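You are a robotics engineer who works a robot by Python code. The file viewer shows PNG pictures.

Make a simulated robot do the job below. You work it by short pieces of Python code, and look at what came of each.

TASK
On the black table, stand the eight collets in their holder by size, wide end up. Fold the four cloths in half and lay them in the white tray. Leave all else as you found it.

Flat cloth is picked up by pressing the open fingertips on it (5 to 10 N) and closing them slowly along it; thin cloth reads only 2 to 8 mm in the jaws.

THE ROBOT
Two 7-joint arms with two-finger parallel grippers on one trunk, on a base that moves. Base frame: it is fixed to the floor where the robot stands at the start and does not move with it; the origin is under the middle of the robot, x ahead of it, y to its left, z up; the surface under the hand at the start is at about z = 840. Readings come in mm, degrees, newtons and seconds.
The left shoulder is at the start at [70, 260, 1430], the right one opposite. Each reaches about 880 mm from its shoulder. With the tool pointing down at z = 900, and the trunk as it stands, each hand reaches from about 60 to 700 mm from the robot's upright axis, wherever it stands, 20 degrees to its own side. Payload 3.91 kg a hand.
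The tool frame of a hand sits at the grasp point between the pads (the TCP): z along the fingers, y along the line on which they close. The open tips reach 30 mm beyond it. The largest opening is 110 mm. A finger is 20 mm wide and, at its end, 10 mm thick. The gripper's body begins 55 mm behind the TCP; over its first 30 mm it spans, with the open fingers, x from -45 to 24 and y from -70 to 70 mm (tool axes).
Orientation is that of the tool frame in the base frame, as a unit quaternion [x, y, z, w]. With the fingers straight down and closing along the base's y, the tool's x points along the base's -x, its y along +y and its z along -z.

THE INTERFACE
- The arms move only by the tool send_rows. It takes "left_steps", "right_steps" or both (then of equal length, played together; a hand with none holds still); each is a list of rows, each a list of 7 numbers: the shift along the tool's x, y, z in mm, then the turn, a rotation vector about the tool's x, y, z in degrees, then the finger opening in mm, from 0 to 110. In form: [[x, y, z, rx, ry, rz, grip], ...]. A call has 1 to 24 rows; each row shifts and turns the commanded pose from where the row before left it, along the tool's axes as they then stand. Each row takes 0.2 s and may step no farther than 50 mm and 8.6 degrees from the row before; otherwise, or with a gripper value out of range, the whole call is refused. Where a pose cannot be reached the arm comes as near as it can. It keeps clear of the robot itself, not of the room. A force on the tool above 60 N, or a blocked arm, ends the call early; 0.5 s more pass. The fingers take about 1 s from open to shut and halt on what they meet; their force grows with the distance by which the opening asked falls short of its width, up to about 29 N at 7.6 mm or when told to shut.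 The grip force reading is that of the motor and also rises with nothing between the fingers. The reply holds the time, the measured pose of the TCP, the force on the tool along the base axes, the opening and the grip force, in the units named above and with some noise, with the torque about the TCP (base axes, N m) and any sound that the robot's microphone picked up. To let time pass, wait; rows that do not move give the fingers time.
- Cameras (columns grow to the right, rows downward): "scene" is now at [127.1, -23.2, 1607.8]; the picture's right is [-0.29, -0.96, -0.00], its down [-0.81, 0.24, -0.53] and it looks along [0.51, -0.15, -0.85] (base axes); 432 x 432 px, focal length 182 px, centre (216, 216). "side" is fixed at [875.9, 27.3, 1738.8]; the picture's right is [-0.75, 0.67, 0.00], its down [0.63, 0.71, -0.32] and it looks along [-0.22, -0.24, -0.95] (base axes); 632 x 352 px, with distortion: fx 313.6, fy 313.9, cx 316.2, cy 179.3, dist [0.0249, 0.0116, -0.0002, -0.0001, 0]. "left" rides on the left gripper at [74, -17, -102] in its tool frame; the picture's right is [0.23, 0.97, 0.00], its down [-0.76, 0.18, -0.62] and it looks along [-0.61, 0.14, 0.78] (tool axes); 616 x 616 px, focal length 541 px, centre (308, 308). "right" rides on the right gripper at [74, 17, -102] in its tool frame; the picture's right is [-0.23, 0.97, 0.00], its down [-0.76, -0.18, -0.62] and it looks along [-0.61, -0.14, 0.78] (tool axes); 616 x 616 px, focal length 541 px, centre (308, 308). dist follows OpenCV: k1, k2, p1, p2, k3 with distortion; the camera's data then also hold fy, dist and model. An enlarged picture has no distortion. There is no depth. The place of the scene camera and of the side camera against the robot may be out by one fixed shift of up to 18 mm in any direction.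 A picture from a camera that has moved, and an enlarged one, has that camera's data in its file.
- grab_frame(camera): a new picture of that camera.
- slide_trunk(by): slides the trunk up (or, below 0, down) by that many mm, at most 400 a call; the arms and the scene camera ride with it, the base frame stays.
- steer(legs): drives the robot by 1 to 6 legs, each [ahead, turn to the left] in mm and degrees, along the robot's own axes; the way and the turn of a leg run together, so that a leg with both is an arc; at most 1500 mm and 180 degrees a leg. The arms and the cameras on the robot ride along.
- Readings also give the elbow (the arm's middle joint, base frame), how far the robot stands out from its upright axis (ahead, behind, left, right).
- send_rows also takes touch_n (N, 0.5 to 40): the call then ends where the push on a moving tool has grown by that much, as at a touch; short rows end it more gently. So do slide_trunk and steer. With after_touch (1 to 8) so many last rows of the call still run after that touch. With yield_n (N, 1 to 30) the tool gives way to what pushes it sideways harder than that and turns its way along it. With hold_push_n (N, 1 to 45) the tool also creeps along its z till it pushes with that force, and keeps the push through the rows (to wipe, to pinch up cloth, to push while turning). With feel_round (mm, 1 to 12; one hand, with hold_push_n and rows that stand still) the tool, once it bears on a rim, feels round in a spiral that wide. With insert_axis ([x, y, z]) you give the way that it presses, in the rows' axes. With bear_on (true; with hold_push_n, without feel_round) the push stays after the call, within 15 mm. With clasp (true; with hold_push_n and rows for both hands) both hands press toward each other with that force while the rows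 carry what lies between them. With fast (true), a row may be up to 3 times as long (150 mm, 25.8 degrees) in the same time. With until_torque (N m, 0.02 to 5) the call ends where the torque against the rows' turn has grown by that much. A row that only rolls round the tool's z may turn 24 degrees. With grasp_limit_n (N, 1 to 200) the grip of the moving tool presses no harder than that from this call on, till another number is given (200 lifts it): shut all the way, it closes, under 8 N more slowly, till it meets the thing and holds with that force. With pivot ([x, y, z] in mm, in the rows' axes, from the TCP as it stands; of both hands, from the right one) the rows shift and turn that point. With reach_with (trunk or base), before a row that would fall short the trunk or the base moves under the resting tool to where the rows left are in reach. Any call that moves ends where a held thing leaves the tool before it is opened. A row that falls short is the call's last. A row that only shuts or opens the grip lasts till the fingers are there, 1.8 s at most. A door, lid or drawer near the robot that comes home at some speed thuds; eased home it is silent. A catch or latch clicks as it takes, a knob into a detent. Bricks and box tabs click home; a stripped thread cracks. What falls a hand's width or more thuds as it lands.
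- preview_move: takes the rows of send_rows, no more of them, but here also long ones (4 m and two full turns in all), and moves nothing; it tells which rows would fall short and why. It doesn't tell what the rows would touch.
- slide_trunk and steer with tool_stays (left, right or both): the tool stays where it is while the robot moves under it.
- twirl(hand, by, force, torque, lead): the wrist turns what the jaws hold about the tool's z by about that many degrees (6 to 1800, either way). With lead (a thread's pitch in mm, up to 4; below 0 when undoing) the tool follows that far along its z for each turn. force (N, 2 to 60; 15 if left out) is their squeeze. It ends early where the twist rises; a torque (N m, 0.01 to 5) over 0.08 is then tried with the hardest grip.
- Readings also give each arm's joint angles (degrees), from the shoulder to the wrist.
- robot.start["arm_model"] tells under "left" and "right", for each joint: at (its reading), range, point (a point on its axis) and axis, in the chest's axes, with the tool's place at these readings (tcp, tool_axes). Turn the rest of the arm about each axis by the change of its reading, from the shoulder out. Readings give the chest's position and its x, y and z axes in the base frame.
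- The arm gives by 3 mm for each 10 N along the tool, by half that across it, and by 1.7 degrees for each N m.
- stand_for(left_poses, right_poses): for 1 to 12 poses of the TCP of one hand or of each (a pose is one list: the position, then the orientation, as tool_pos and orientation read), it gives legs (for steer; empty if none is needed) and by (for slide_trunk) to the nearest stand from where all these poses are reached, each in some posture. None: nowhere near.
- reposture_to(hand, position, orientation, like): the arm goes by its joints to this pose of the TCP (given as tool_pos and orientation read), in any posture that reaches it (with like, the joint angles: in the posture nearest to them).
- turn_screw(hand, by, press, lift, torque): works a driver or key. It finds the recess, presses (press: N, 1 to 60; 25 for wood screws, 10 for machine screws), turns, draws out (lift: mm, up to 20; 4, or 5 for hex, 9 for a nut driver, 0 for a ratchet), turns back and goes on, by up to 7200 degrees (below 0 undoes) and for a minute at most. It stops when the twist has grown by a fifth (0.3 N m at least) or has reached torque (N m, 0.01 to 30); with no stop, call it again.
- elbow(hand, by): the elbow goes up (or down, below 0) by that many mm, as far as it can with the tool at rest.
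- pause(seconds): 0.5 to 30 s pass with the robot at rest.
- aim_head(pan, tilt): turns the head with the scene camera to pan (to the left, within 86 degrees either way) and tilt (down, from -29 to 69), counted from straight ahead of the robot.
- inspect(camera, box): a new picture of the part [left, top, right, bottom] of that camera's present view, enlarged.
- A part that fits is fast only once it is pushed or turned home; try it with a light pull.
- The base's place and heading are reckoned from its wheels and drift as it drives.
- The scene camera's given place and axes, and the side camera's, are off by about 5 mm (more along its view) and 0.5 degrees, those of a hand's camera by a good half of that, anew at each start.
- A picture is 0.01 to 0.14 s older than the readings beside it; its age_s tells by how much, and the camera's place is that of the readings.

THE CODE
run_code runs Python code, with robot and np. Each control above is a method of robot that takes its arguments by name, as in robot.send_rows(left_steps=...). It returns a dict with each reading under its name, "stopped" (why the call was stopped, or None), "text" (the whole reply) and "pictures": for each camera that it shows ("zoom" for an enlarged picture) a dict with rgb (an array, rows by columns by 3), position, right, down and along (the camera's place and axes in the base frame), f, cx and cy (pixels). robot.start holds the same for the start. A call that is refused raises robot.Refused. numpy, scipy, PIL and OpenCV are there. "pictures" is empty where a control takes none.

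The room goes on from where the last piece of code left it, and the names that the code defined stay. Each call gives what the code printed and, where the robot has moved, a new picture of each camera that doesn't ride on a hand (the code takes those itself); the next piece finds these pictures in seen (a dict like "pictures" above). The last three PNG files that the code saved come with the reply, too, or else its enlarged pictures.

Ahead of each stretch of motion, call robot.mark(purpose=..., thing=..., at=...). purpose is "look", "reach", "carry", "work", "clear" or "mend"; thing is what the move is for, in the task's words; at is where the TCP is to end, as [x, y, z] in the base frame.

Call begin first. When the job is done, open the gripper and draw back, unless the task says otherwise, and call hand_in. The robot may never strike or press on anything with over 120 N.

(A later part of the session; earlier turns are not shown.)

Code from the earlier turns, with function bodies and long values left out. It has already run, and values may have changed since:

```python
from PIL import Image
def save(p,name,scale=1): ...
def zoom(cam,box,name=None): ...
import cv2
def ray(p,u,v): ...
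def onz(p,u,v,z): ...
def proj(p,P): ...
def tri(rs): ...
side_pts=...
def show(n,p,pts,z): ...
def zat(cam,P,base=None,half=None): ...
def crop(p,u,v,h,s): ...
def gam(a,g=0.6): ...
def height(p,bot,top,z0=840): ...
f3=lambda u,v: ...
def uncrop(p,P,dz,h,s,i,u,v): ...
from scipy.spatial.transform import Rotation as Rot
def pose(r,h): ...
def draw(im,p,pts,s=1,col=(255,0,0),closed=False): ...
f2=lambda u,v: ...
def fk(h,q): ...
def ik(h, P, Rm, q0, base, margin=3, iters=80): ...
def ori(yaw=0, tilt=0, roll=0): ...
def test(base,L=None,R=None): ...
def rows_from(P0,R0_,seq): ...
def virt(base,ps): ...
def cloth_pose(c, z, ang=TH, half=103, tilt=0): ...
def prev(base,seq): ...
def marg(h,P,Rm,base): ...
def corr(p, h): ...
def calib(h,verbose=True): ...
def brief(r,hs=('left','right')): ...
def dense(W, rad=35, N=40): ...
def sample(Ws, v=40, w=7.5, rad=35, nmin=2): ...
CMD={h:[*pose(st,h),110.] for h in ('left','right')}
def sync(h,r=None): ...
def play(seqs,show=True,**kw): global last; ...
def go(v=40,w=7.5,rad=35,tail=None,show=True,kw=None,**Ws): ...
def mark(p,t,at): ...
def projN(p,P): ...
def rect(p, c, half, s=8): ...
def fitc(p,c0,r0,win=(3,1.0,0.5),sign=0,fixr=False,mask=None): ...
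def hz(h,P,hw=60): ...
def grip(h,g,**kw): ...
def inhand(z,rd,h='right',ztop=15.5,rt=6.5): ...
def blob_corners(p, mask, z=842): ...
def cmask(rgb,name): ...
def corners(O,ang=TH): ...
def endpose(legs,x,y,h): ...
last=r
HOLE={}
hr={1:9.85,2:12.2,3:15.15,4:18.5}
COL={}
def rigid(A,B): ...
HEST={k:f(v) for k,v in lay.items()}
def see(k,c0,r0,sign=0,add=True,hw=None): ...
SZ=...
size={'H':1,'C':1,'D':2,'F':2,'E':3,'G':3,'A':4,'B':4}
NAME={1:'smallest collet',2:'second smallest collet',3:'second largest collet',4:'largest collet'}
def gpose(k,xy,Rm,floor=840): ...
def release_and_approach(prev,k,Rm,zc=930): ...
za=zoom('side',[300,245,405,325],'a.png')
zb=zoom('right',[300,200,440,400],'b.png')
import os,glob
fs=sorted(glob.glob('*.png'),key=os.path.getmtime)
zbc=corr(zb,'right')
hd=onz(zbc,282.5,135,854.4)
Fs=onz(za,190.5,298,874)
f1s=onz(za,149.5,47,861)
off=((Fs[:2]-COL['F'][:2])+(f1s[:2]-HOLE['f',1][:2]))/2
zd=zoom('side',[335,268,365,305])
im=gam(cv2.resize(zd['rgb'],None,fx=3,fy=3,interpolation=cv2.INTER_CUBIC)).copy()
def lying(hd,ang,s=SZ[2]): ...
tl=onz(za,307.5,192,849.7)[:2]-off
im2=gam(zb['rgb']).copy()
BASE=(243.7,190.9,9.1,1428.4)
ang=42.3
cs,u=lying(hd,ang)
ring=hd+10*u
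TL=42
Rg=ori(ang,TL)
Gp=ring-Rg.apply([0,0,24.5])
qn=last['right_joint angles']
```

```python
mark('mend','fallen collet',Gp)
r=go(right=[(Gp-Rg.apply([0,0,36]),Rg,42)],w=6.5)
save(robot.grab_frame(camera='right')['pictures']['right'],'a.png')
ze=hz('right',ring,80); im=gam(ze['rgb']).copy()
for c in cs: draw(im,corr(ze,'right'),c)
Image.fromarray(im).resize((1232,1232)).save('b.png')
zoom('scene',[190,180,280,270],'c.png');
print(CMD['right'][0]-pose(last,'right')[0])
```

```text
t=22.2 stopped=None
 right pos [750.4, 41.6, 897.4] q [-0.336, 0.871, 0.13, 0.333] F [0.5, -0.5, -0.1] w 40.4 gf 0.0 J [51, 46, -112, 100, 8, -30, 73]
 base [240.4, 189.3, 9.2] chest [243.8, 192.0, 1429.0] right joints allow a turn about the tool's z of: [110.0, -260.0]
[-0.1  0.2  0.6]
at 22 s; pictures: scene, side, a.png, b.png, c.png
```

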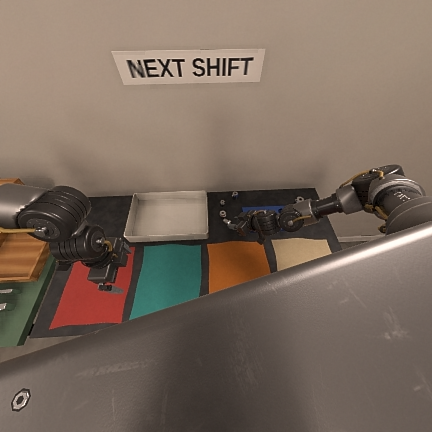

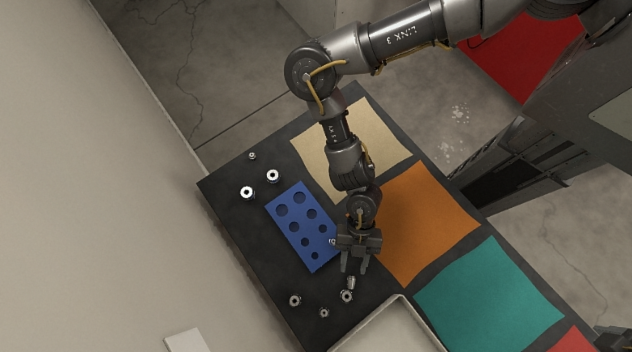

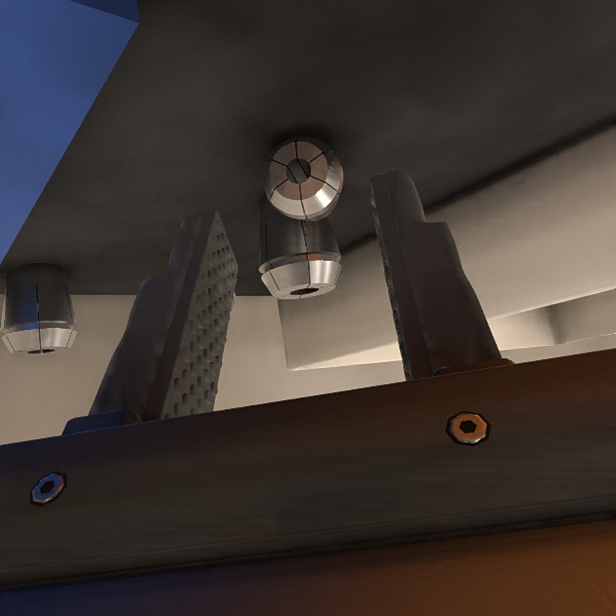

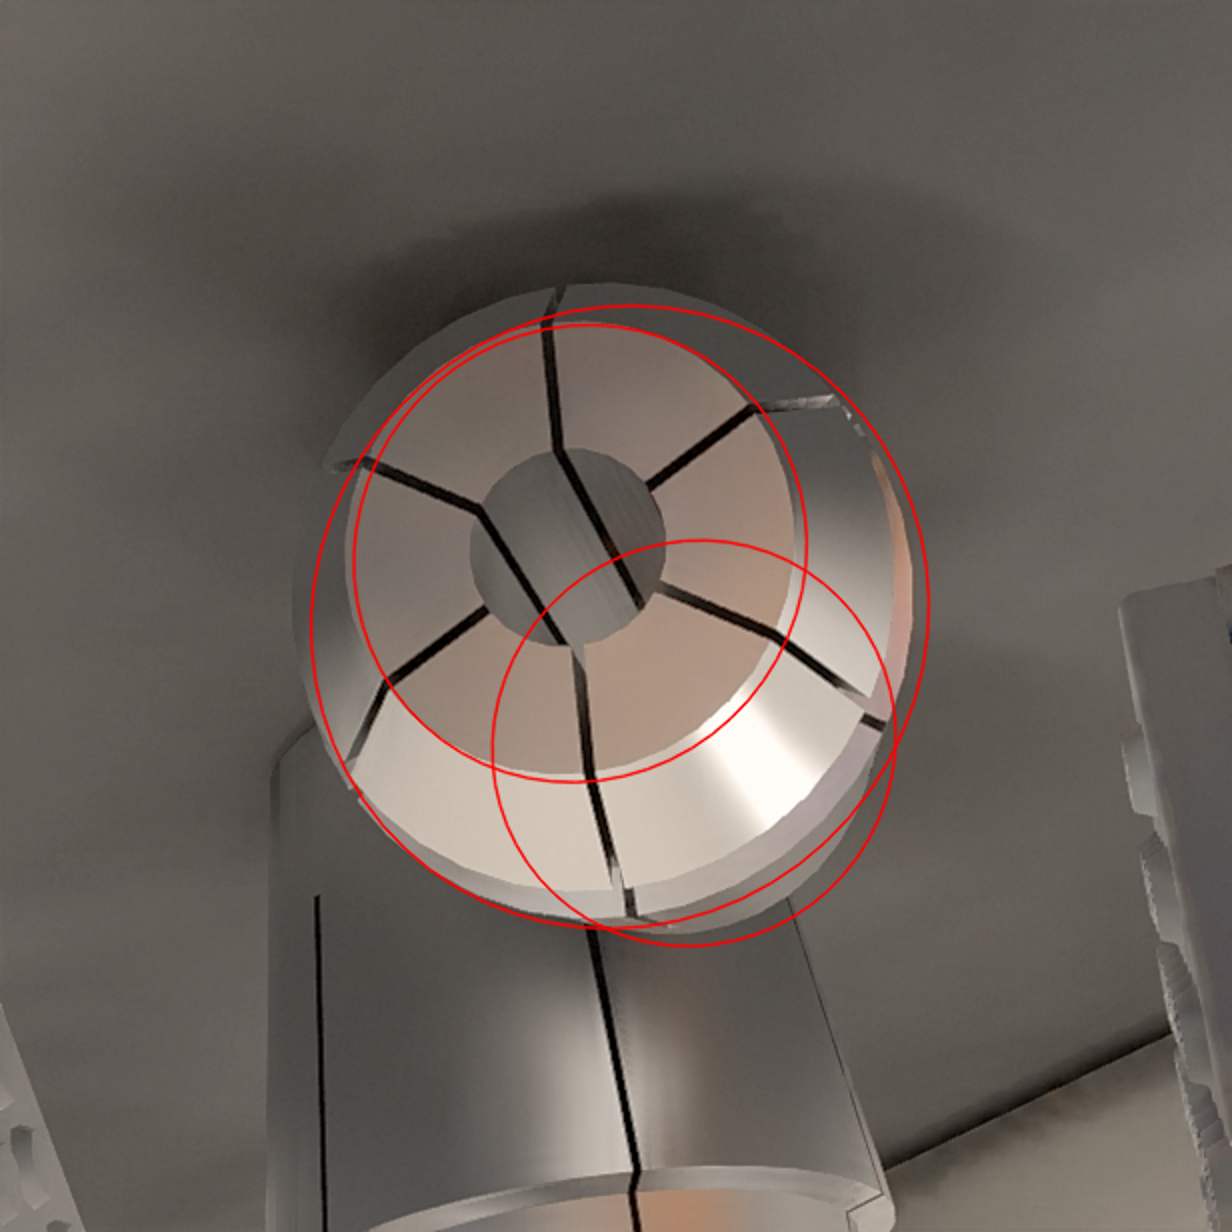

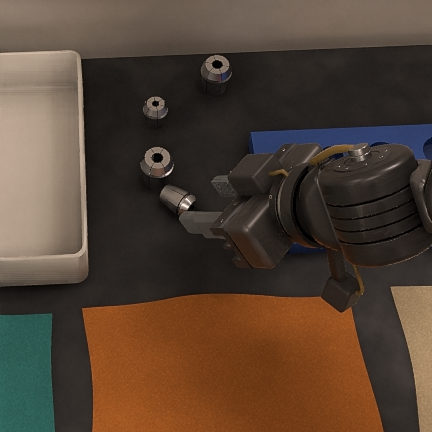

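```python
CMD['right'][0]=pose(last,'right')[0]
Gp2=Gp+Rg.apply([0,-0.45,0])+[0,0,0.2]
r=go(right=[(Gp2,Rg,37)],v=12,kw=dict(touch_n=5))
if not r['stopped']: r=grip('right',0)
zf=hz('right',ring,80); im=gam(zf['rgb']).copy(); rdf=last
for c in cs: draw(im,corr(zf,'right'),c)
Image.fromarray(im).resize((1232,1232)).save('b.png')
```

```text
t=24.0 stopped=None
 right pos [768.2, 57.7, 871.6] q [-0.336, 0.871, 0.13, 0.333] F [0.4, 0.0, -0.2] w 37.6 gf 0.1 J [51, 41, -112, 92, 8, -28, 76]
 base [240.4, 189.3, 9.2] chest [244.1, 192.1, 1428.5] right joints allow a turn about the tool's z of: [180.0, -260.0]
t=24.8 stopped=None
 right pos [768.3, 57.7, 871.6] q [-0.336, 0.871, 0.13, 0.333] F [0.3, 0.3, 0.0] w 24.8 gf 29.3 J [51, 41, -112, 92, 8, -28, 76]
 base [240.4, 189.3, 9.2] chest [243.9, 191.9, 1428.5] right joints allow a turn about the tool's z of: [180.0, -260.0]
at 25 s; pictures: scene, side, b.png
```

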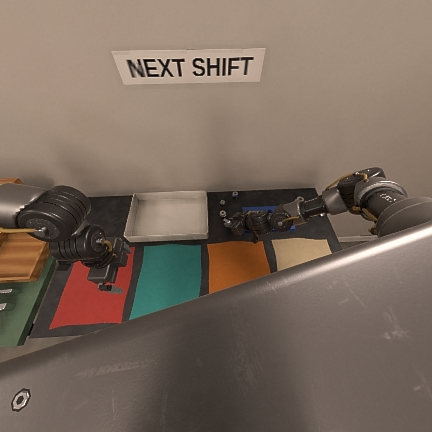

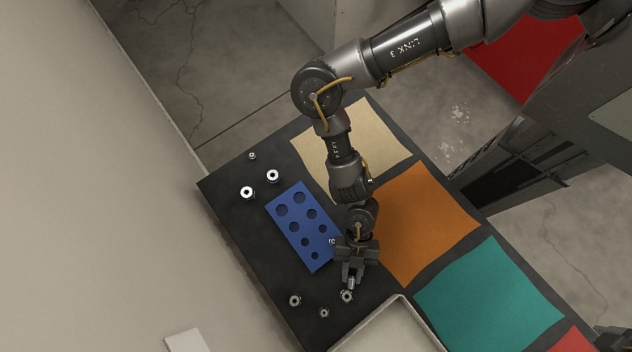

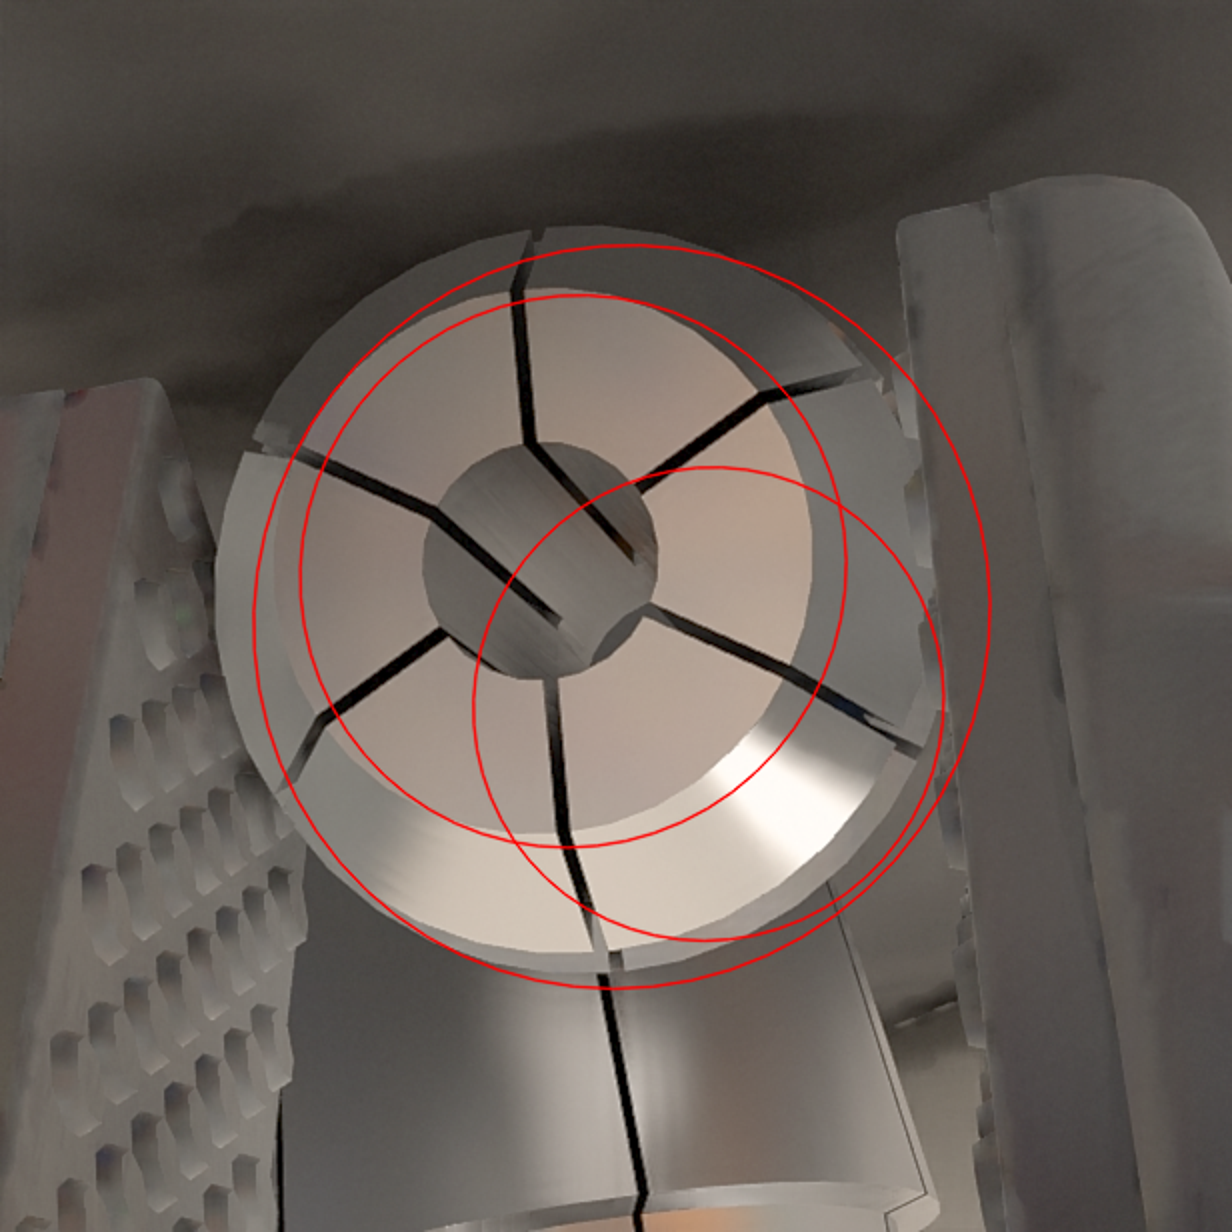

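```python
def tcp(ringp,Rm): return np.array(ringp,float)-Rm.apply([0,0,24.5])
h2=HOLE['n',2][:2]; YF=100; Rf=ori(YF,TL-82); Rmid=ori(66,2)
W=[(tcp(ring+[-4,-4,45],Rg),Rg,0),(tcp([760,5,935],Rmid),Rmid,0),(tcp([*h2,920],Rf),Rf,0),(tcp([*h2,908],Rf),Rf,0)]
S=sample({'right':[tuple(CMD['right'])]+W},35,6.5,25)
print(robot.preview_move(right_steps=rows_from(*CMD['right'][:2],S['right']))['text'],len(S['right']))
mark('mend','fallen collet',tcp([*h2,873],Rf))
r=play(S)
save(robot.grab_frame(camera='right')['pictures']['right'],'a.png')
zg=hz('right',[*h2,905],80); rdg=last; save(gam(zg['rgb']),'b.png',2)
zh=zoom('scene',[225,180,297,252],'c.png')
```

```text
every row is in reach 19
t=29.1 stopped=None
 right pos [744.4, -66.7, 927.3] q [0.721, -0.602, 0.261, 0.222] F [0.0, -0.1, -0.8] w 24.8 gf 28.7 J [76, 10, -136, 82, -80, -17, 82]
 base [240.4, 189.3, 9.2] chest [244.2, 191.6, 1427.8] right joints allow a turn about the tool's z of: [90.0, -250.0]
at 29 s; pictures: scene, side, a.png, b.png, c.png
```

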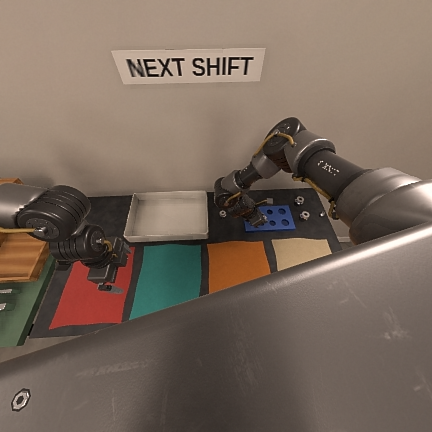

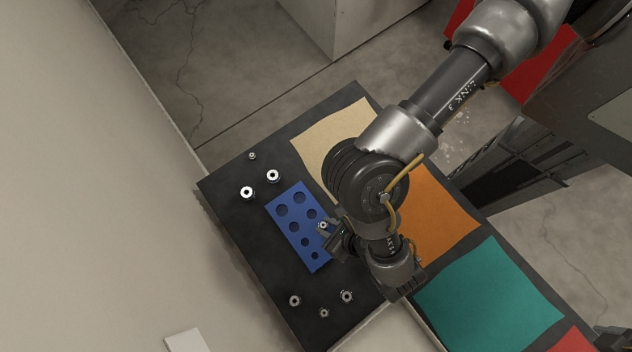

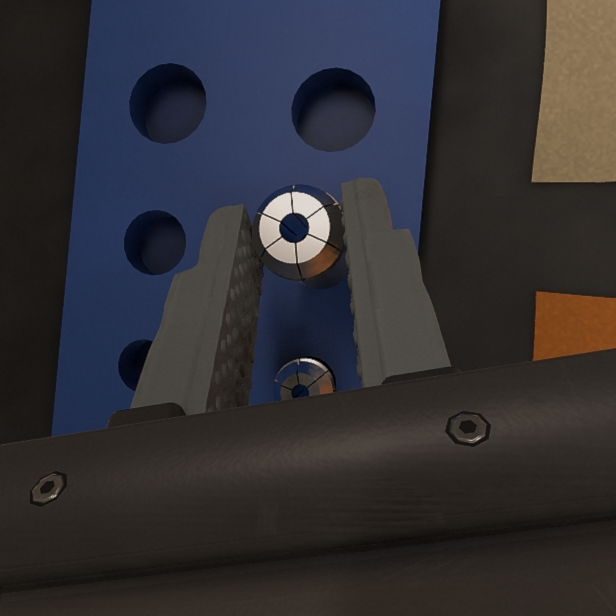

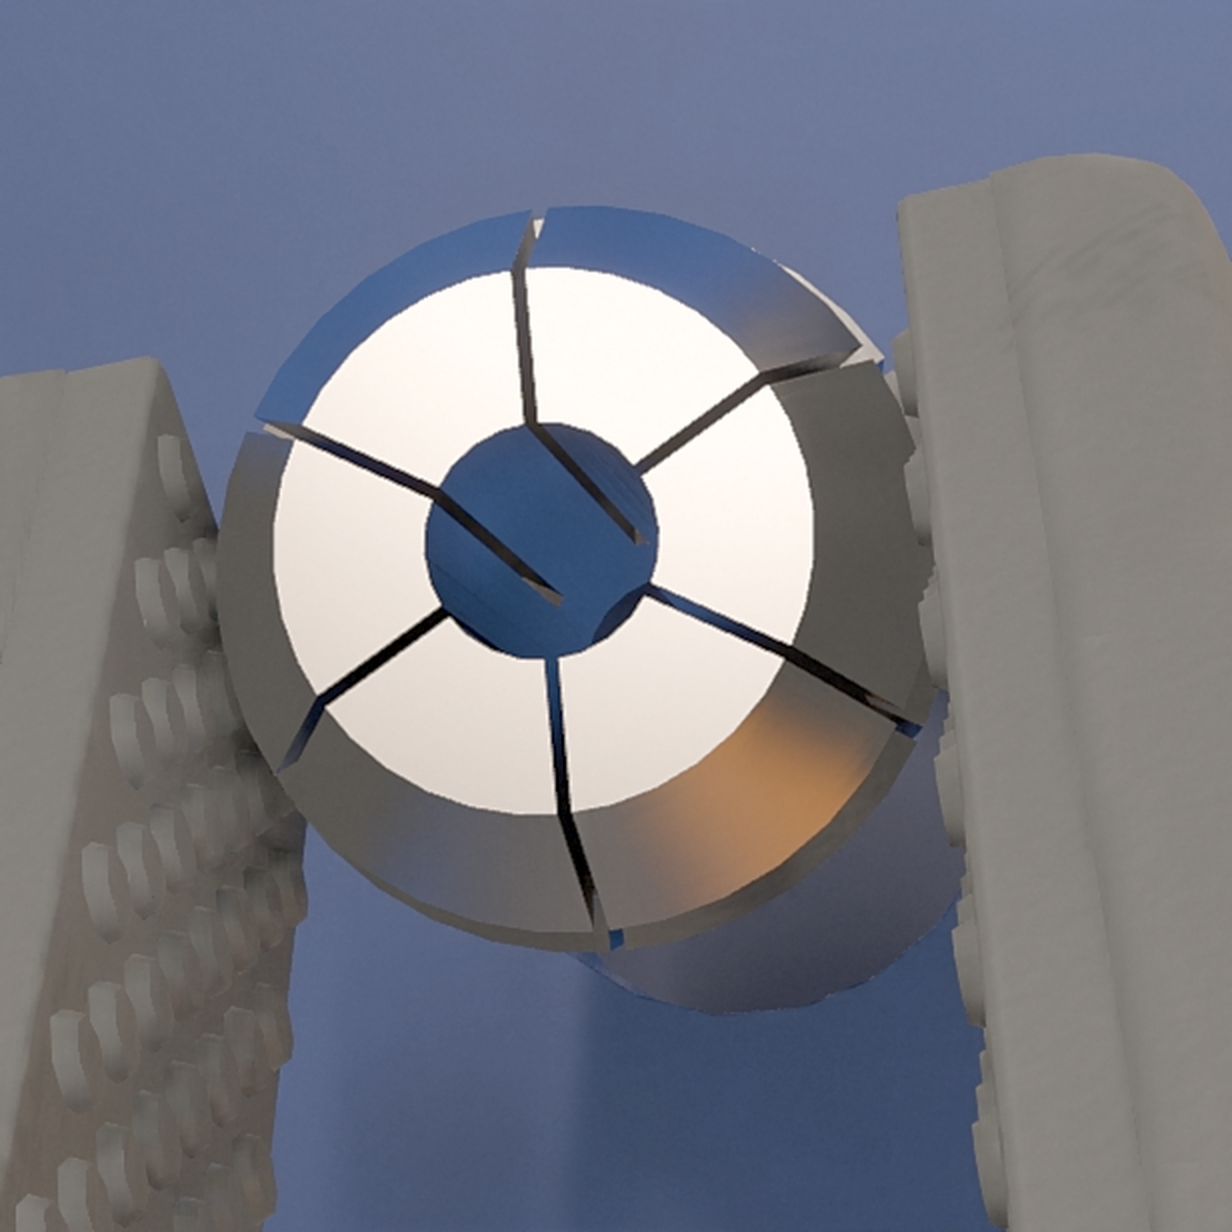

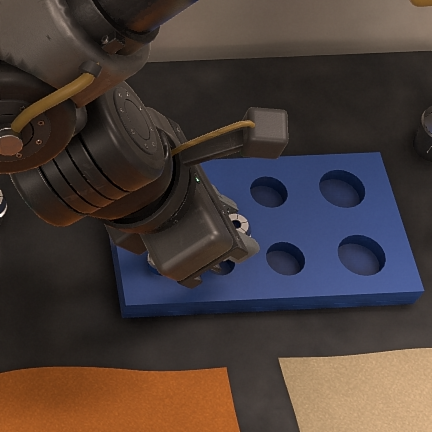

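```python
obs={}
for k in (('n',3),('f',3),('f',2)):
    o=see(k,np.r_[HOLE.get(k,HEST[k])[:2],861],hr[k[1]]); obs[k]=o[0]
pg=corr(zg,'right'); T,Rm=pose(last,'right'); rp=T+Rm.apply([0,0,24.5]); print('ring nominal',rp)
for dz in (9,10,11):
    c,rr,q=fitc(pg,rp+[0,0,dz],9,sign=-1); print(dz,c,rr,q)
c,rr,q=fitc(pg,rp+[0,0,10],9,sign=-1); cb,rb,qb=fitc(pg,c,3.9,win=(1,0.6,0.3),sign=1); print('bore',cb,rb)
print('bottom bore edge dist',[round(float(np.linalg.norm(onz(pg,*f2(*uv),c[2]-34)[:2]-c[:2])),2) for uv in [(594,641),(612,611),(643,588)]],[ (onz(pg,*f2(*uv),c[2]-34)[:2]-c[:2]) for uv in [(594,641),(612,611),(643,588)]])
print('n2 edge',[round(float(np.linalg.norm(onz(pg,*f2(*uv),861)[:2]-h2)),2) for uv in [(590,962),(650,997),(730,1015),(830,995),(910,952),(955,903)]])
```

```text
('n', 3) [743.64, -134.25, 861.0] r 15.12 q 1.0 d [0.55, -0.32]
('f', 3) [805.66, -139.62, 861.0] r 15.07 q 0.99 d [0.54, -0.15]
('f', 2) [810.25, -87.59, 861.0] r 12.2 q 0.99 d [0.48, -0.55]
ring nominal [747.1 -82.2 908.6]
9 [748.3 -82.8 917.6] 9.031934516022393 0.95
10 [748.2 -82.6 918.6] 8.964377695241387 0.95
11 [748.  -82.4 919.6] 8.899244170119857 0.95
bore [748.2 -82.6 918.6] 3.8834705701138126
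bottom bore edge dist [3.64, 3.74, 3.86] [array([ 3.3, -1.5]), array([ 2.6, -2.7]), array([ 1.3, -3.6])]
n2 edge [12.23, 12.21, 12.15, 11.79, 11.81, 11.74]
at 29 s; pictures: 206_zoom.png, 209_zoom.png, 212_zoom.png
```

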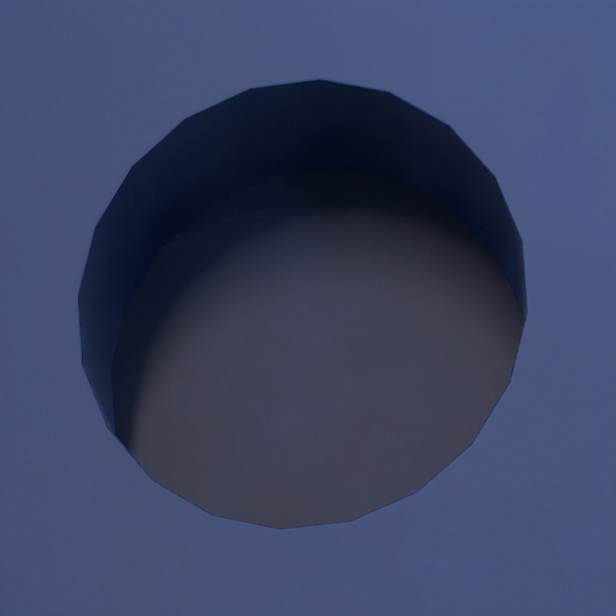

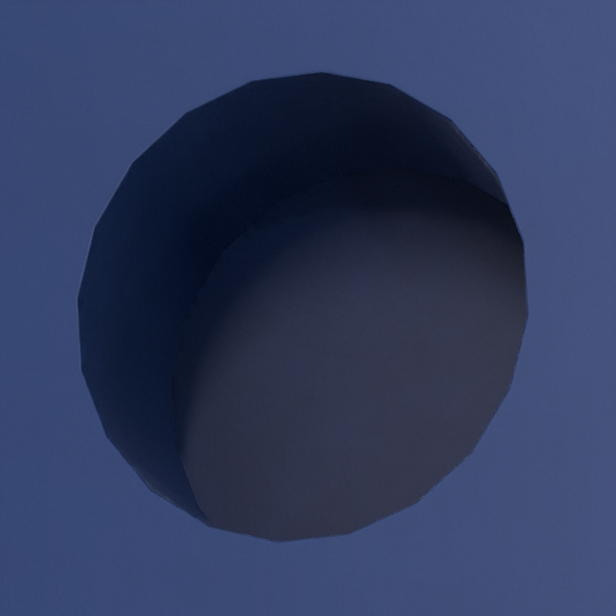

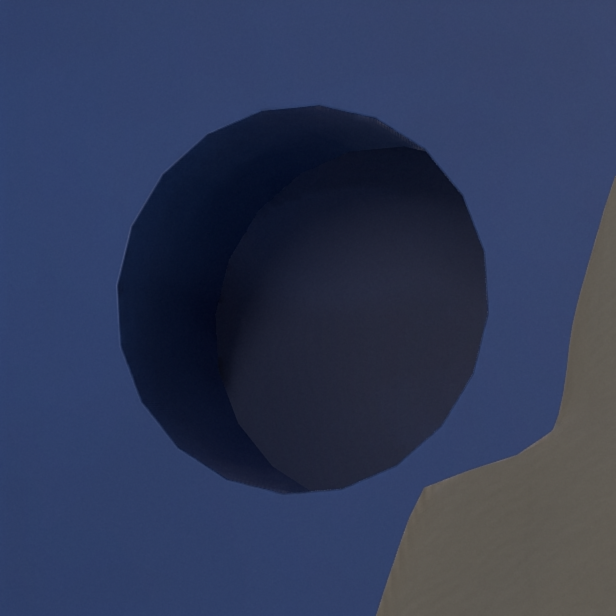

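```python
HOLE['f',2]=np.array([809.7,-87.35,861])
T=pose(last,'right')[0]; CMD['right'][0]=T
r=go(right=[(T+[-0.1,0.3,-35.6],Rf,0)],v=8,kw=dict(touch_n=3))
zg=hz('right',[*h2,875],90); save(gam(zg['rgb']),'b.png')
print(fitc(corr(zg,'right'),[748.1,-82.4,882.5],9,sign=-1))
```

```text
t=31.1 stopped=None
 right pos [743.8, -66.4, 892.1] q [0.721, -0.603, 0.262, 0.222] F [-0.1, 0.2, -0.5] w 24.8 gf 29.1 J [71, 9, -137, 75, -77, -18, 79]
 base [240.4, 189.3, 9.2] chest [244.0, 192.0, 1427.8] right joints allow a turn about the tool's z of: [90.0, -250.0]
(array([747.7, -82.6, 882.5]), np.float64(9.039450179214555), 0.975)
at 31 s; pictures: scene, side, b.png
```

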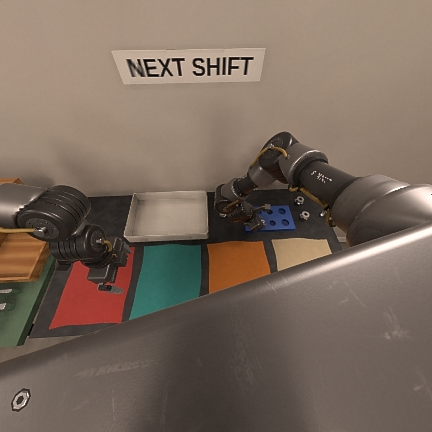

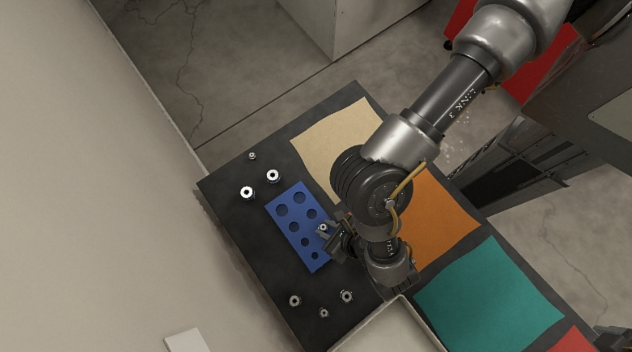

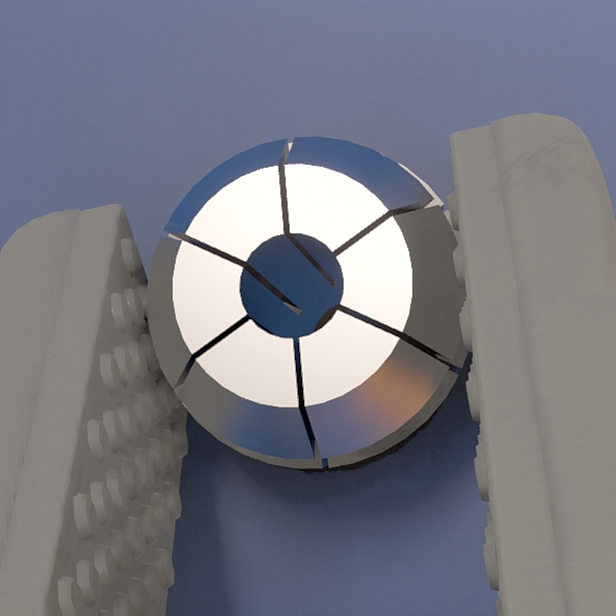

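```python
COL['E']=np.array([821,89.6,880]); COL['G']=np.array([927.6,8.3,880])
def release_and_approach(prev,k,Rm,zc=962,via=[]):
    s=SZ[size[k]]; op=SZ[size[prev]]['d']+9
    P,R0_,_=CMD['right']; mark('clear',NAME[size[prev]],[P[0],P[1],zc]); grip('right',op)
    G=gpose(k,COL[k],Rm); mark('reach',NAME[size[k]],G)
    hov=G+[0,0,42]
    return go(right=[([P[0],P[1],zc],R0_,op)]+via+[([hov[0],hov[1],max(zc,hov[2]+25)],Rm,s['d']+14),(hov,Rm,s['d']+14)],rad=25,v=32,w=7)
RE=ori(20)
r=release_and_approach('D','E',RE)
o=see('E',COL['E'],12.5,-1)
save(robot.grab_frame(camera='right')['pictures']['right'],'a.png'); zoom('scene',[205,175,305,255],'b.png')
print(CMD['right'][0]-pose(last,'right')[0])
```

```text
t=31.6 stopped=None
 right pos [744.1, -66.2, 891.9] q [0.721, -0.603, 0.262, 0.222] F [-0.1, 0.2, 0.1] w 34.8 gf 0.1 J [71, 9, -137, 75, -77, -18, 78]
 base [240.4, 189.3, 9.2] chest [243.8, 192.0, 1427.8] right joints allow a turn about the tool's z of: [90.0, -250.0]
t=35.5 stopped=None
 right pos [821.2, 89.4, 931.1] q [-0.175, 0.985, -0.003, 0.0] F [0.1, 0.5, -0.1] w 47.6 gf 0.1 J [74, 17, -111, 69, -61, -6, 132]
 base [240.4, 189.3, 9.2] chest [244.0, 191.9, 1428.0] right joints allow a turn about the tool's z of: [50.0, -320.0]
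E [820.47, 89.84, 880.0] r 12.48 q 0.89 d [-0.53, 0.24]
[-0.2  0.2  0.4]
at 35 s; pictures: scene, side, a.png, b.png
```

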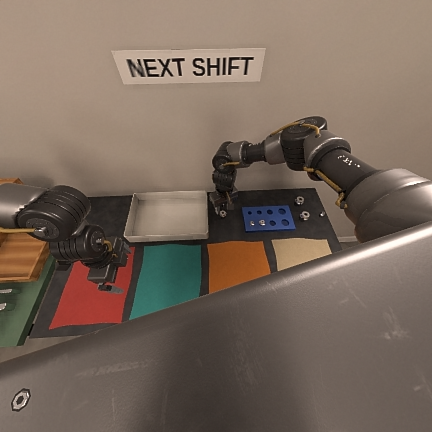

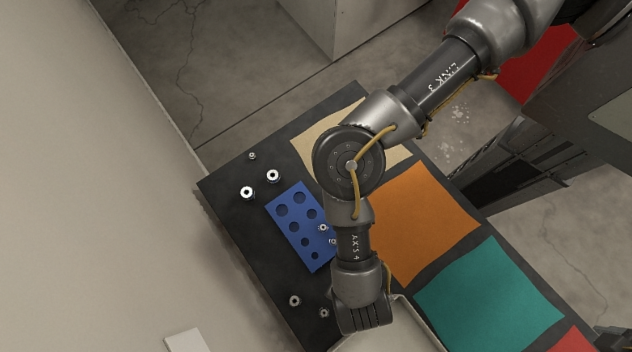

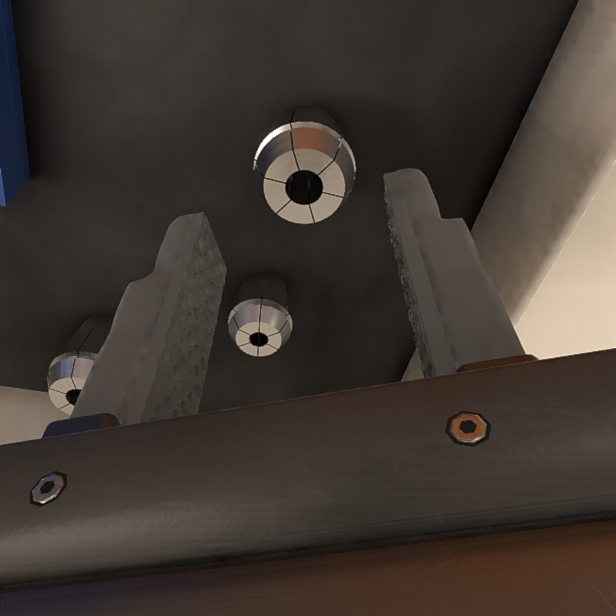

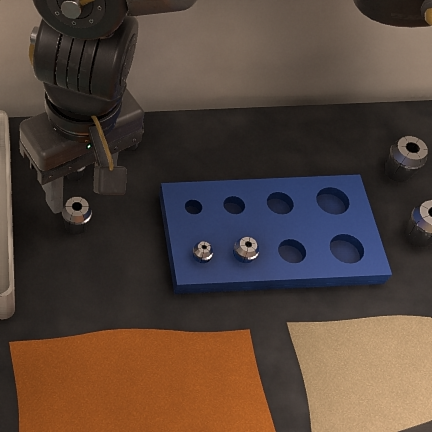

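```python
HELD={}
def pick_and_carry(k,xy,Rm,hole,Rm2=None,via=[]):
    s=SZ[size[k]]; Rm2=Rm2 or Rm
    G=gpose(k,xy,Rm); CMD['right'][0]=pose(last,'right')[0]
    go(right=[(G,Rm,s['d']+10)],v=20); r=grip('right',0)
    if abs(r['right_width']-s['d']+1.3)>1.5: print('ODD WIDTH'); return
    T,Rt=pose(last,'right'); z=hz('right',[*xy[:2],840+s['H']-5],95); c,rr,q=fitc(corr(z,'right'),[*xy[:2],840+s['H']],s['d']/2-4,sign=-1)
    HELD.update(k=k,top=Rt.inv().apply(c-T),hole=hole); print('in hand',HELD['top'],rr,q)
    seat=np.r_[HOLE[hole][:2],847+s['H']]-Rm2.apply(HELD['top']); mark('carry',NAME[size[k]],seat)
    zc=G[2]+75
    go(right=[([G[0],G[1],zc],Rm,0)]+via+[([seat[0],seat[1],zc],Rm2,0),(seat+[0,0,44],Rm2,0)],rad=25,v=32,w=7)
    return check()
def check():
    k=HELD['k']; s=SZ[size[k]]; hole=HELD['hole']; T,Rt=pose(last,'right')
    top=T+Rt.apply(HELD['top']); z=hz('right',top-[0,0,12],110); c,rr,q=fitc(corr(z,'right'),top,s['d']/2-4,sign=-1); print('top now',c,'shift',c-top,rr,q)
    o=see(hole,HOLE[hole],hr[hole[1]]); HELD['c']=c; HELD['h']=o[0] if o and o[2]>0.45 and np.linalg.norm(o[0]-HOLE[hole])<2 else HOLE[hole]
    print('to correct',HELD['h'][:2]-c[:2])
    im=gam(z['rgb'],0.7).copy(); t=np.linspace(0,6.283,60)
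    for cz,rad in ((c[2]-s['H'],s['d']/2-0.1405*s['ring']),(c[2]-s['H']+s['ring'],s['d']/2)): draw(im,corr(z,'right'),[[c[0]+rad*np.cos(a),c[1]+rad*np.sin(a),cz] for a in t])
    draw(im,corr(z,'right'),[HELD['h']+[hr[hole[1]]*np.cos(a),hr[hole[1]]*np.sin(a),0] for a in t],col=(0,255,0))
    Image.fromarray(np.hstack([robot.grab_frame(camera='right')['pictures']['right']['rgb'],im])).save('a.png')
def insert():
    s=SZ[size[HELD['k']]]; T=pose(last,'right')[0]; CMD['right'][0]=T; Rm=CMD['right'][1]; d=HELD['h'][:2]-HELD['c'][:2]; dz=HELD['c'][2]-s['H']-847
    r=go(right=[(T+np.r_[d,-14],Rm,0),(T+np.r_[d,-dz-1.5],Rm,0)],v=8,rad=8,kw=dict(touch_n=3))
    b=HELD['c'][2]-s['H']+pose(last,'right')[0][2]-T[2]; print('collet bottom at z',round(b,1)); return b
o2=see('F',COL['F'],9,-1); 
if o2[2]>0.6: COL['F']=o2[0]
pick_and_carry('E',o[0],RE,('n',3),ori(10))
```

```text
F [890.1, 80.21, 874.0] r 9.01 q 0.88 d [0.26, 0.29]
t=36.8 stopped=None
 right pos [820.1, 89.9, 890.3] q [-0.174, 0.985, 0.002, -0.001] F [-0.2, -0.2, 0.1] w 43.6 gf 0.0 J [69, 15, -112, 61, -57, -5, 128]
 base [240.4, 189.3, 9.2] chest [243.9, 192.0, 1428.0] right joints allow a turn about the tool's z of: [240.0, -320.0]
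t=37.3 stopped=None
 right pos [820.3, 89.9, 889.8] q [-0.174, 0.985, 0.002, -0.001] F [-0.1, -0.6, 0.5] w 32.0 gf 28.8 J [69, 15, -112, 61, -57, -5, 127]
 base [240.4, 189.3, 9.2] chest [243.7, 192.0, 1428.0] right joints allow a turn about the tool's z of: [240.0, -320.0]
in hand [-0.1 -0.1  9.8] 12.467220582935157 0.7916666666666666
t=40.1 stopped=None
 right pos [742.8, -133.4, 941.2] q [-0.086, 0.996, 0.0, -0.002] F [0.2, -0.1, -1.4] w 32.0 gf 29.7 J [73, 52, -112, 95, -55, -13, 131]
 base [240.4, 189.3, 9.2] chest [244.1, 192.3, 1428.7] right joints allow a turn about the tool's z of: [40.0, -310.0]
top now [ 742.6 -133.5  931.4] shift [-0.3  0.   0. ] 12.442748991159448 0.7083333333333334
('n', 3) [742.9, -133.81, 861.0] r 15.08 q 0.71 d [-0.19, 0.12]
to correct [ 0.3 -0.3]
at 40 s; pictures: scene, side, a.png
```

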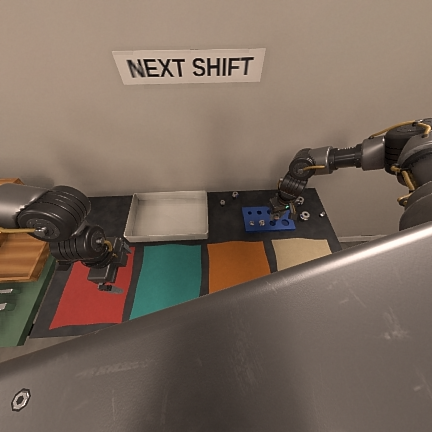

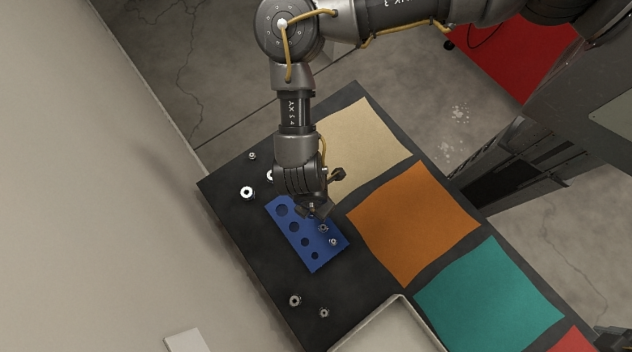

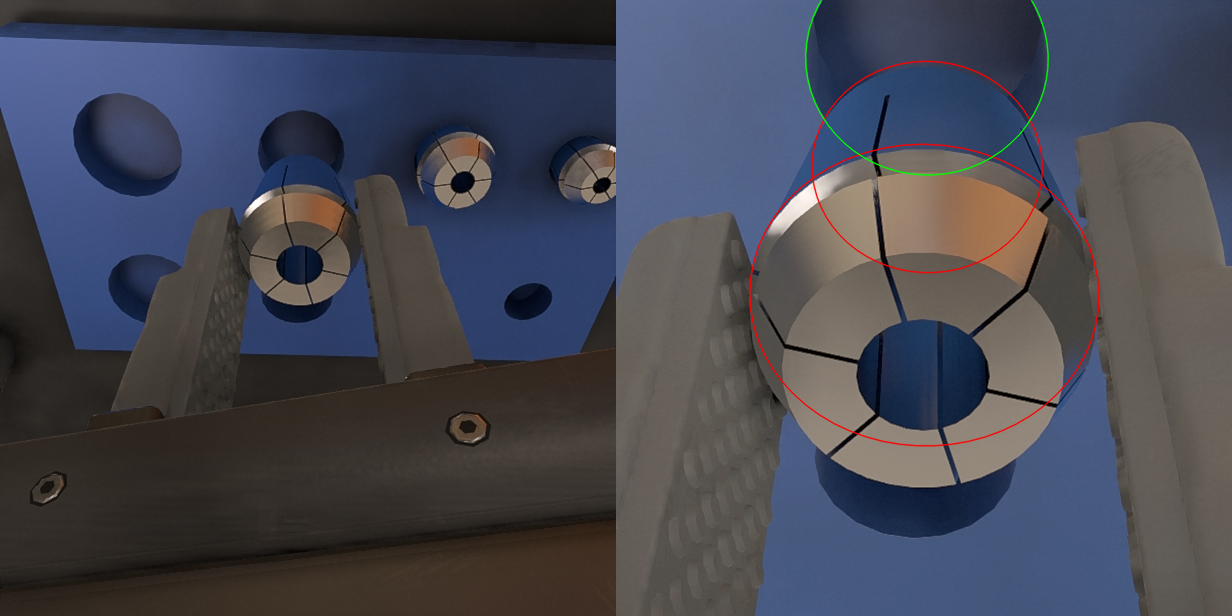

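```python
for k,(p,u,v),zt in (('A',side_pts['A'],886),('B',side_pts['B'],886),('C',side_pts['C'],871.5)): COL[k]=np.r_[onz(p,u,v,zt)[:2]-off,zt]
o=see(('n',4),np.r_[HEST['n',4],861],hr[4]); HOLE['n',4]=o[0]; HOLE['f',4]=o[0]+HOLE['f',3]-HOLE['n',3]
b=insert()
if b<849.5:
    RB=ori(0); r=release_and_approach('E','B',RB,zc=968)
    o=see('B',COL['B'],16.5,-1); save(robot.grab_frame(camera='right')['pictures']['right'],'a.png'); zoom('scene',[230,175,330,255],'b.png')
```

```text
('n', 4) [737.63, -193.73, 861.0] r 18.46 q 1.0 d [0.04, 0.66]
t=42.8 stopped=stopped in row 7 (right hand): the force on the tool changed by as much as was asked; the commanded pose now lies on the row's line, as far along as the tool got
 right pos [742.4, -134.6, 897.9] q [-0.086, 0.996, 0.0, -0.002] F [0.0, -0.5, -1.7] w 32.0 gf 29.0 J [68, 49, -112, 89, -50, -14, 127]
 base [240.4, 189.3, 9.2] chest [244.4, 191.6, 1428.7] right joints allow a turn about the tool's z of: [50.0, -310.0] | stopped in row 7 (right hand): the force on the tool changed by as much as was asked; the commanded pose now lies on the row's line, as far along as the tool got
collet bottom at z 848.1
t=43.3 stopped=None
 right pos [742.9, -133.6, 897.6] q [-0.086, 0.996, 0.0, -0.002] F [-0.1, -0.5, -0.1] w 42.0 gf 0.1 J [68, 49, -112, 89, -50, -13, 127]
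 base [240.4, 189.3, 9.2] chest [244.1, 191.9, 1428.8] right joints allow a turn about the tool's z of: [50.0, -310.0]
t=45.6 stopped=None
 right pos [754.5, -290.6, 932.5] q [-0.003, 1.0, -0.002, -0.001] F [-0.2, -0.1, 0.0] w 55.2 gf 0.1 J [70, 63, -111, 78, -50, -2, 115]
 base [240.4, 189.3, 9.2] chest [244.0, 192.1, 1429.1] right joints allow a turn about the tool's z of: [60.0, -300.0]
B [754.09, -290.5, 886.0] r 16.46 q 0.85 d [-0.56, 0.74]
at 46 s; pictures: scene, side, a.png, b.png
```

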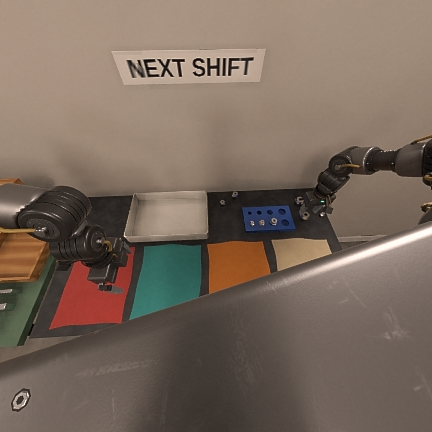

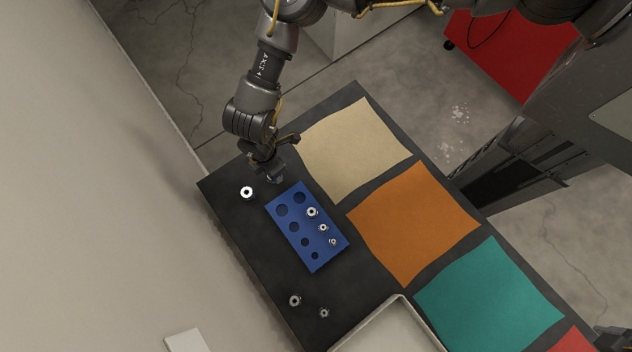

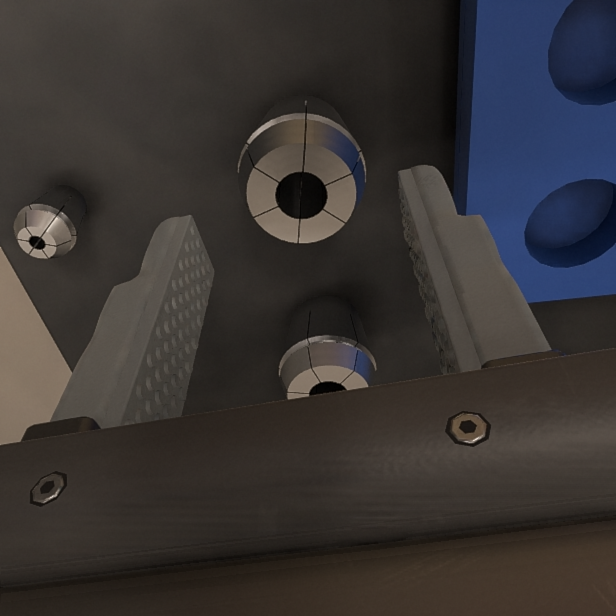

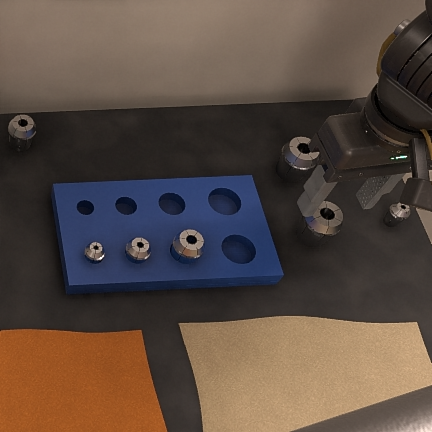

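```python
o2=see('C',COL['C'],6.5,-1)
if o2 and o2[2]>0.6: COL['C']=o2[0]
pick_and_carry('B',o[0],RB,('n',4),ori(5))
```

```text
C [758.6, -387.04, 871.5] r 6.51 q 0.78 d [-1.05, 0.42]
t=46.8 stopped=None
 right pos [754.1, -290.3, 891.7] q [-0.003, 1.0, -0.001, 0.0] F [0.0, 0.0, 0.1] w 52.0 gf 0.0 J [66, 59, -114, 72, -44, 0, 115]
 base [240.4, 189.3, 9.2] chest [243.8, 192.0, 1429.2] right joints allow a turn about the tool's z of: [60.0, -300.0]
t=47.9 stopped=None
 right pos [754.5, -290.5, 891.6] q [-0.003, 1.0, -0.002, 0.0] F [-0.3, 0.3, 0.5] w 39.2 gf 29.3 J [66, 59, -114, 72, -44, 0, 115]
 base [240.4, 189.3, 9.2] chest [243.8, 191.9, 1429.2] right joints allow a turn about the tool's z of: [60.0, -300.0]
in hand [0.5 0.2 5.6] 16.431479781397073 0.675
t=49.9 stopped=None
 right pos [738.4, -194.5, 943.2] q [-0.045, 0.999, 0.001, 0.001] F [-0.3, 0.0, -3.1] w 39.2 gf 28.7 J [72, 59, -112, 94, -54, -11, 126]
 base [240.4, 189.3, 9.1] chest [243.9, 191.5, 1427.5] right joints allow a turn about the tool's z of: [50.0, -310.0]
top now [ 737.9 -194.4  937.6] shift [ 0.  -0.1  0. ] 16.41538052930443 0.6916666666666667
('n', 4) [737.61, -192.95, 861.0] r 18.41 q 0.6 d [-0.03, 0.78]
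to correct [-0.3  1.5]
at 50 s; pictures: scene, side, a.png
```

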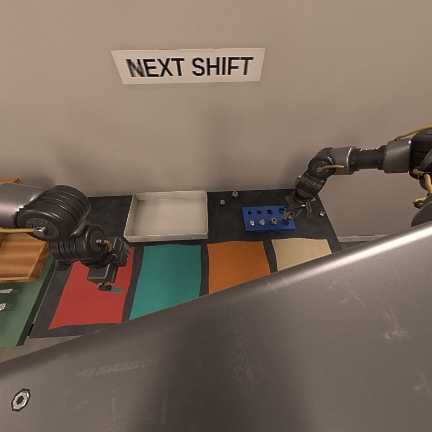

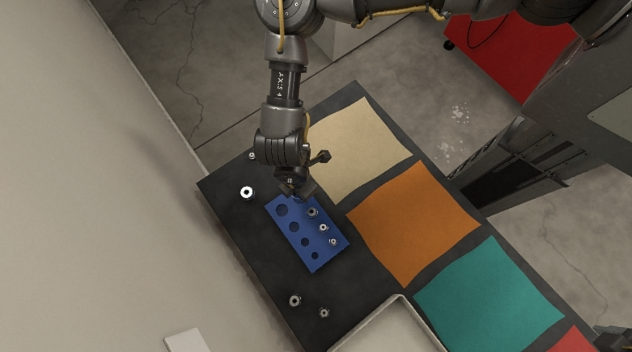

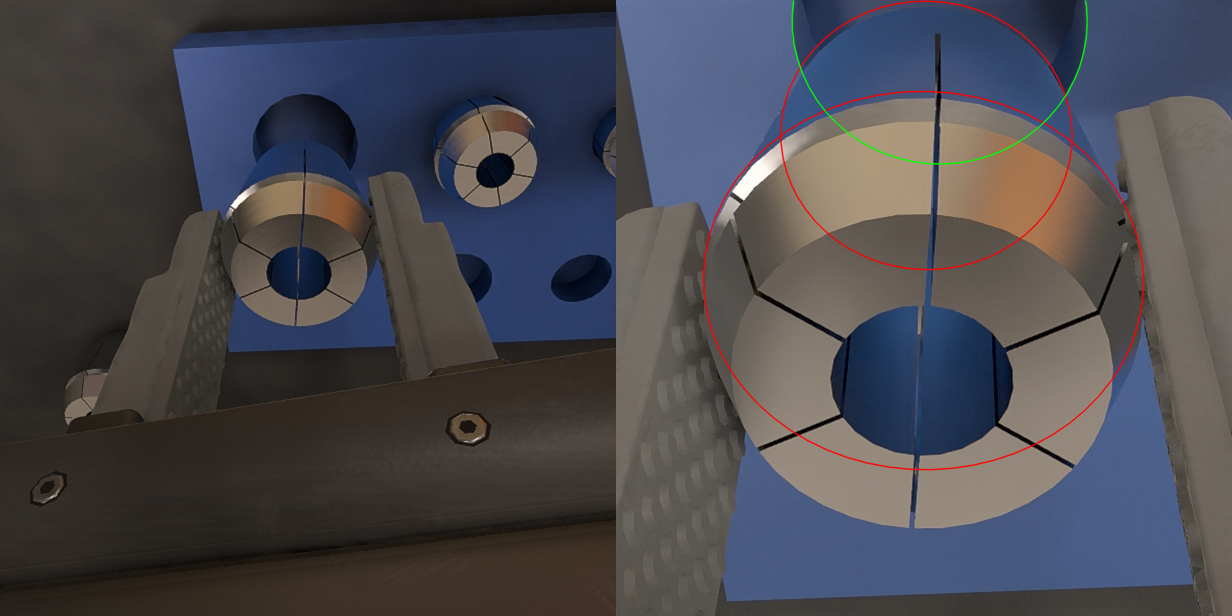

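```python
HOLE['f',4]=HELD['h']+HOLE['f',3]-HOLE['n',3]; COL['A']+=[-0.6,0.7,0]
b=insert()
if b<849.5:
    RA=ori(0,8); r=release_and_approach('B','A',RA,zc=972)
    o=see('A',COL['A'],16.5,-1); save(robot.grab_frame(camera='right')['pictures']['right'],'a.png'); zoom('scene',[230,175,330,255],'b.png')
```

```text
t=52.6 stopped=stopped in row 7 (right hand): the force on the tool changed by as much as was asked; the commanded pose now lies on the row's line, as far along as the tool got
 right pos [738.4, -193.4, 899.6] q [-0.046, 0.999, 0.001, 0.0] F [0.2, -0.2, -2.9] w 39.2 gf 28.8 J [67, 56, -112, 87, -48, -11, 124]
 base [240.4, 189.3, 9.2] chest [244.4, 191.4, 1427.4] right joints allow a turn about the tool's z of: [50.0, -300.0] | stopped in row 7 (right hand): the force on the tool changed by as much as was asked; the commanded pose now lies on the row's line, as far along as the tool got
collet bottom at z 848.0
t=53.2 stopped=None
 right pos [738.7, -192.3, 899.4] q [-0.046, 0.999, 0.001, 0.001] F [-0.4, -0.1, -0.1] w 50.4 gf 0.1 J [67, 56, -112, 87, -48, -11, 124]
 base [240.4, 189.3, 9.2] chest [243.9, 192.0, 1427.5] right joints allow a turn about the tool's z of: [50.0, -300.0]
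t=55.5 stopped=None
 right pos [838.5, -299.1, 933.8] q [0.002, 0.998, -0.002, 0.07] F [-0.5, 0.0, 0.4] w 53.2 gf 0.0 J [70, 57, -109, 64, -45, 2, 110]
 base [240.4, 189.3, 9.2] chest [243.6, 192.0, 1426.8] right joints allow a turn about the tool's z of: [70.0, -300.0]
A [841.8, -299.77, 886.0] r 16.46 q 0.93 d [-0.44, -0.3]
at 55 s; pictures: scene, side, a.png, b.png
```

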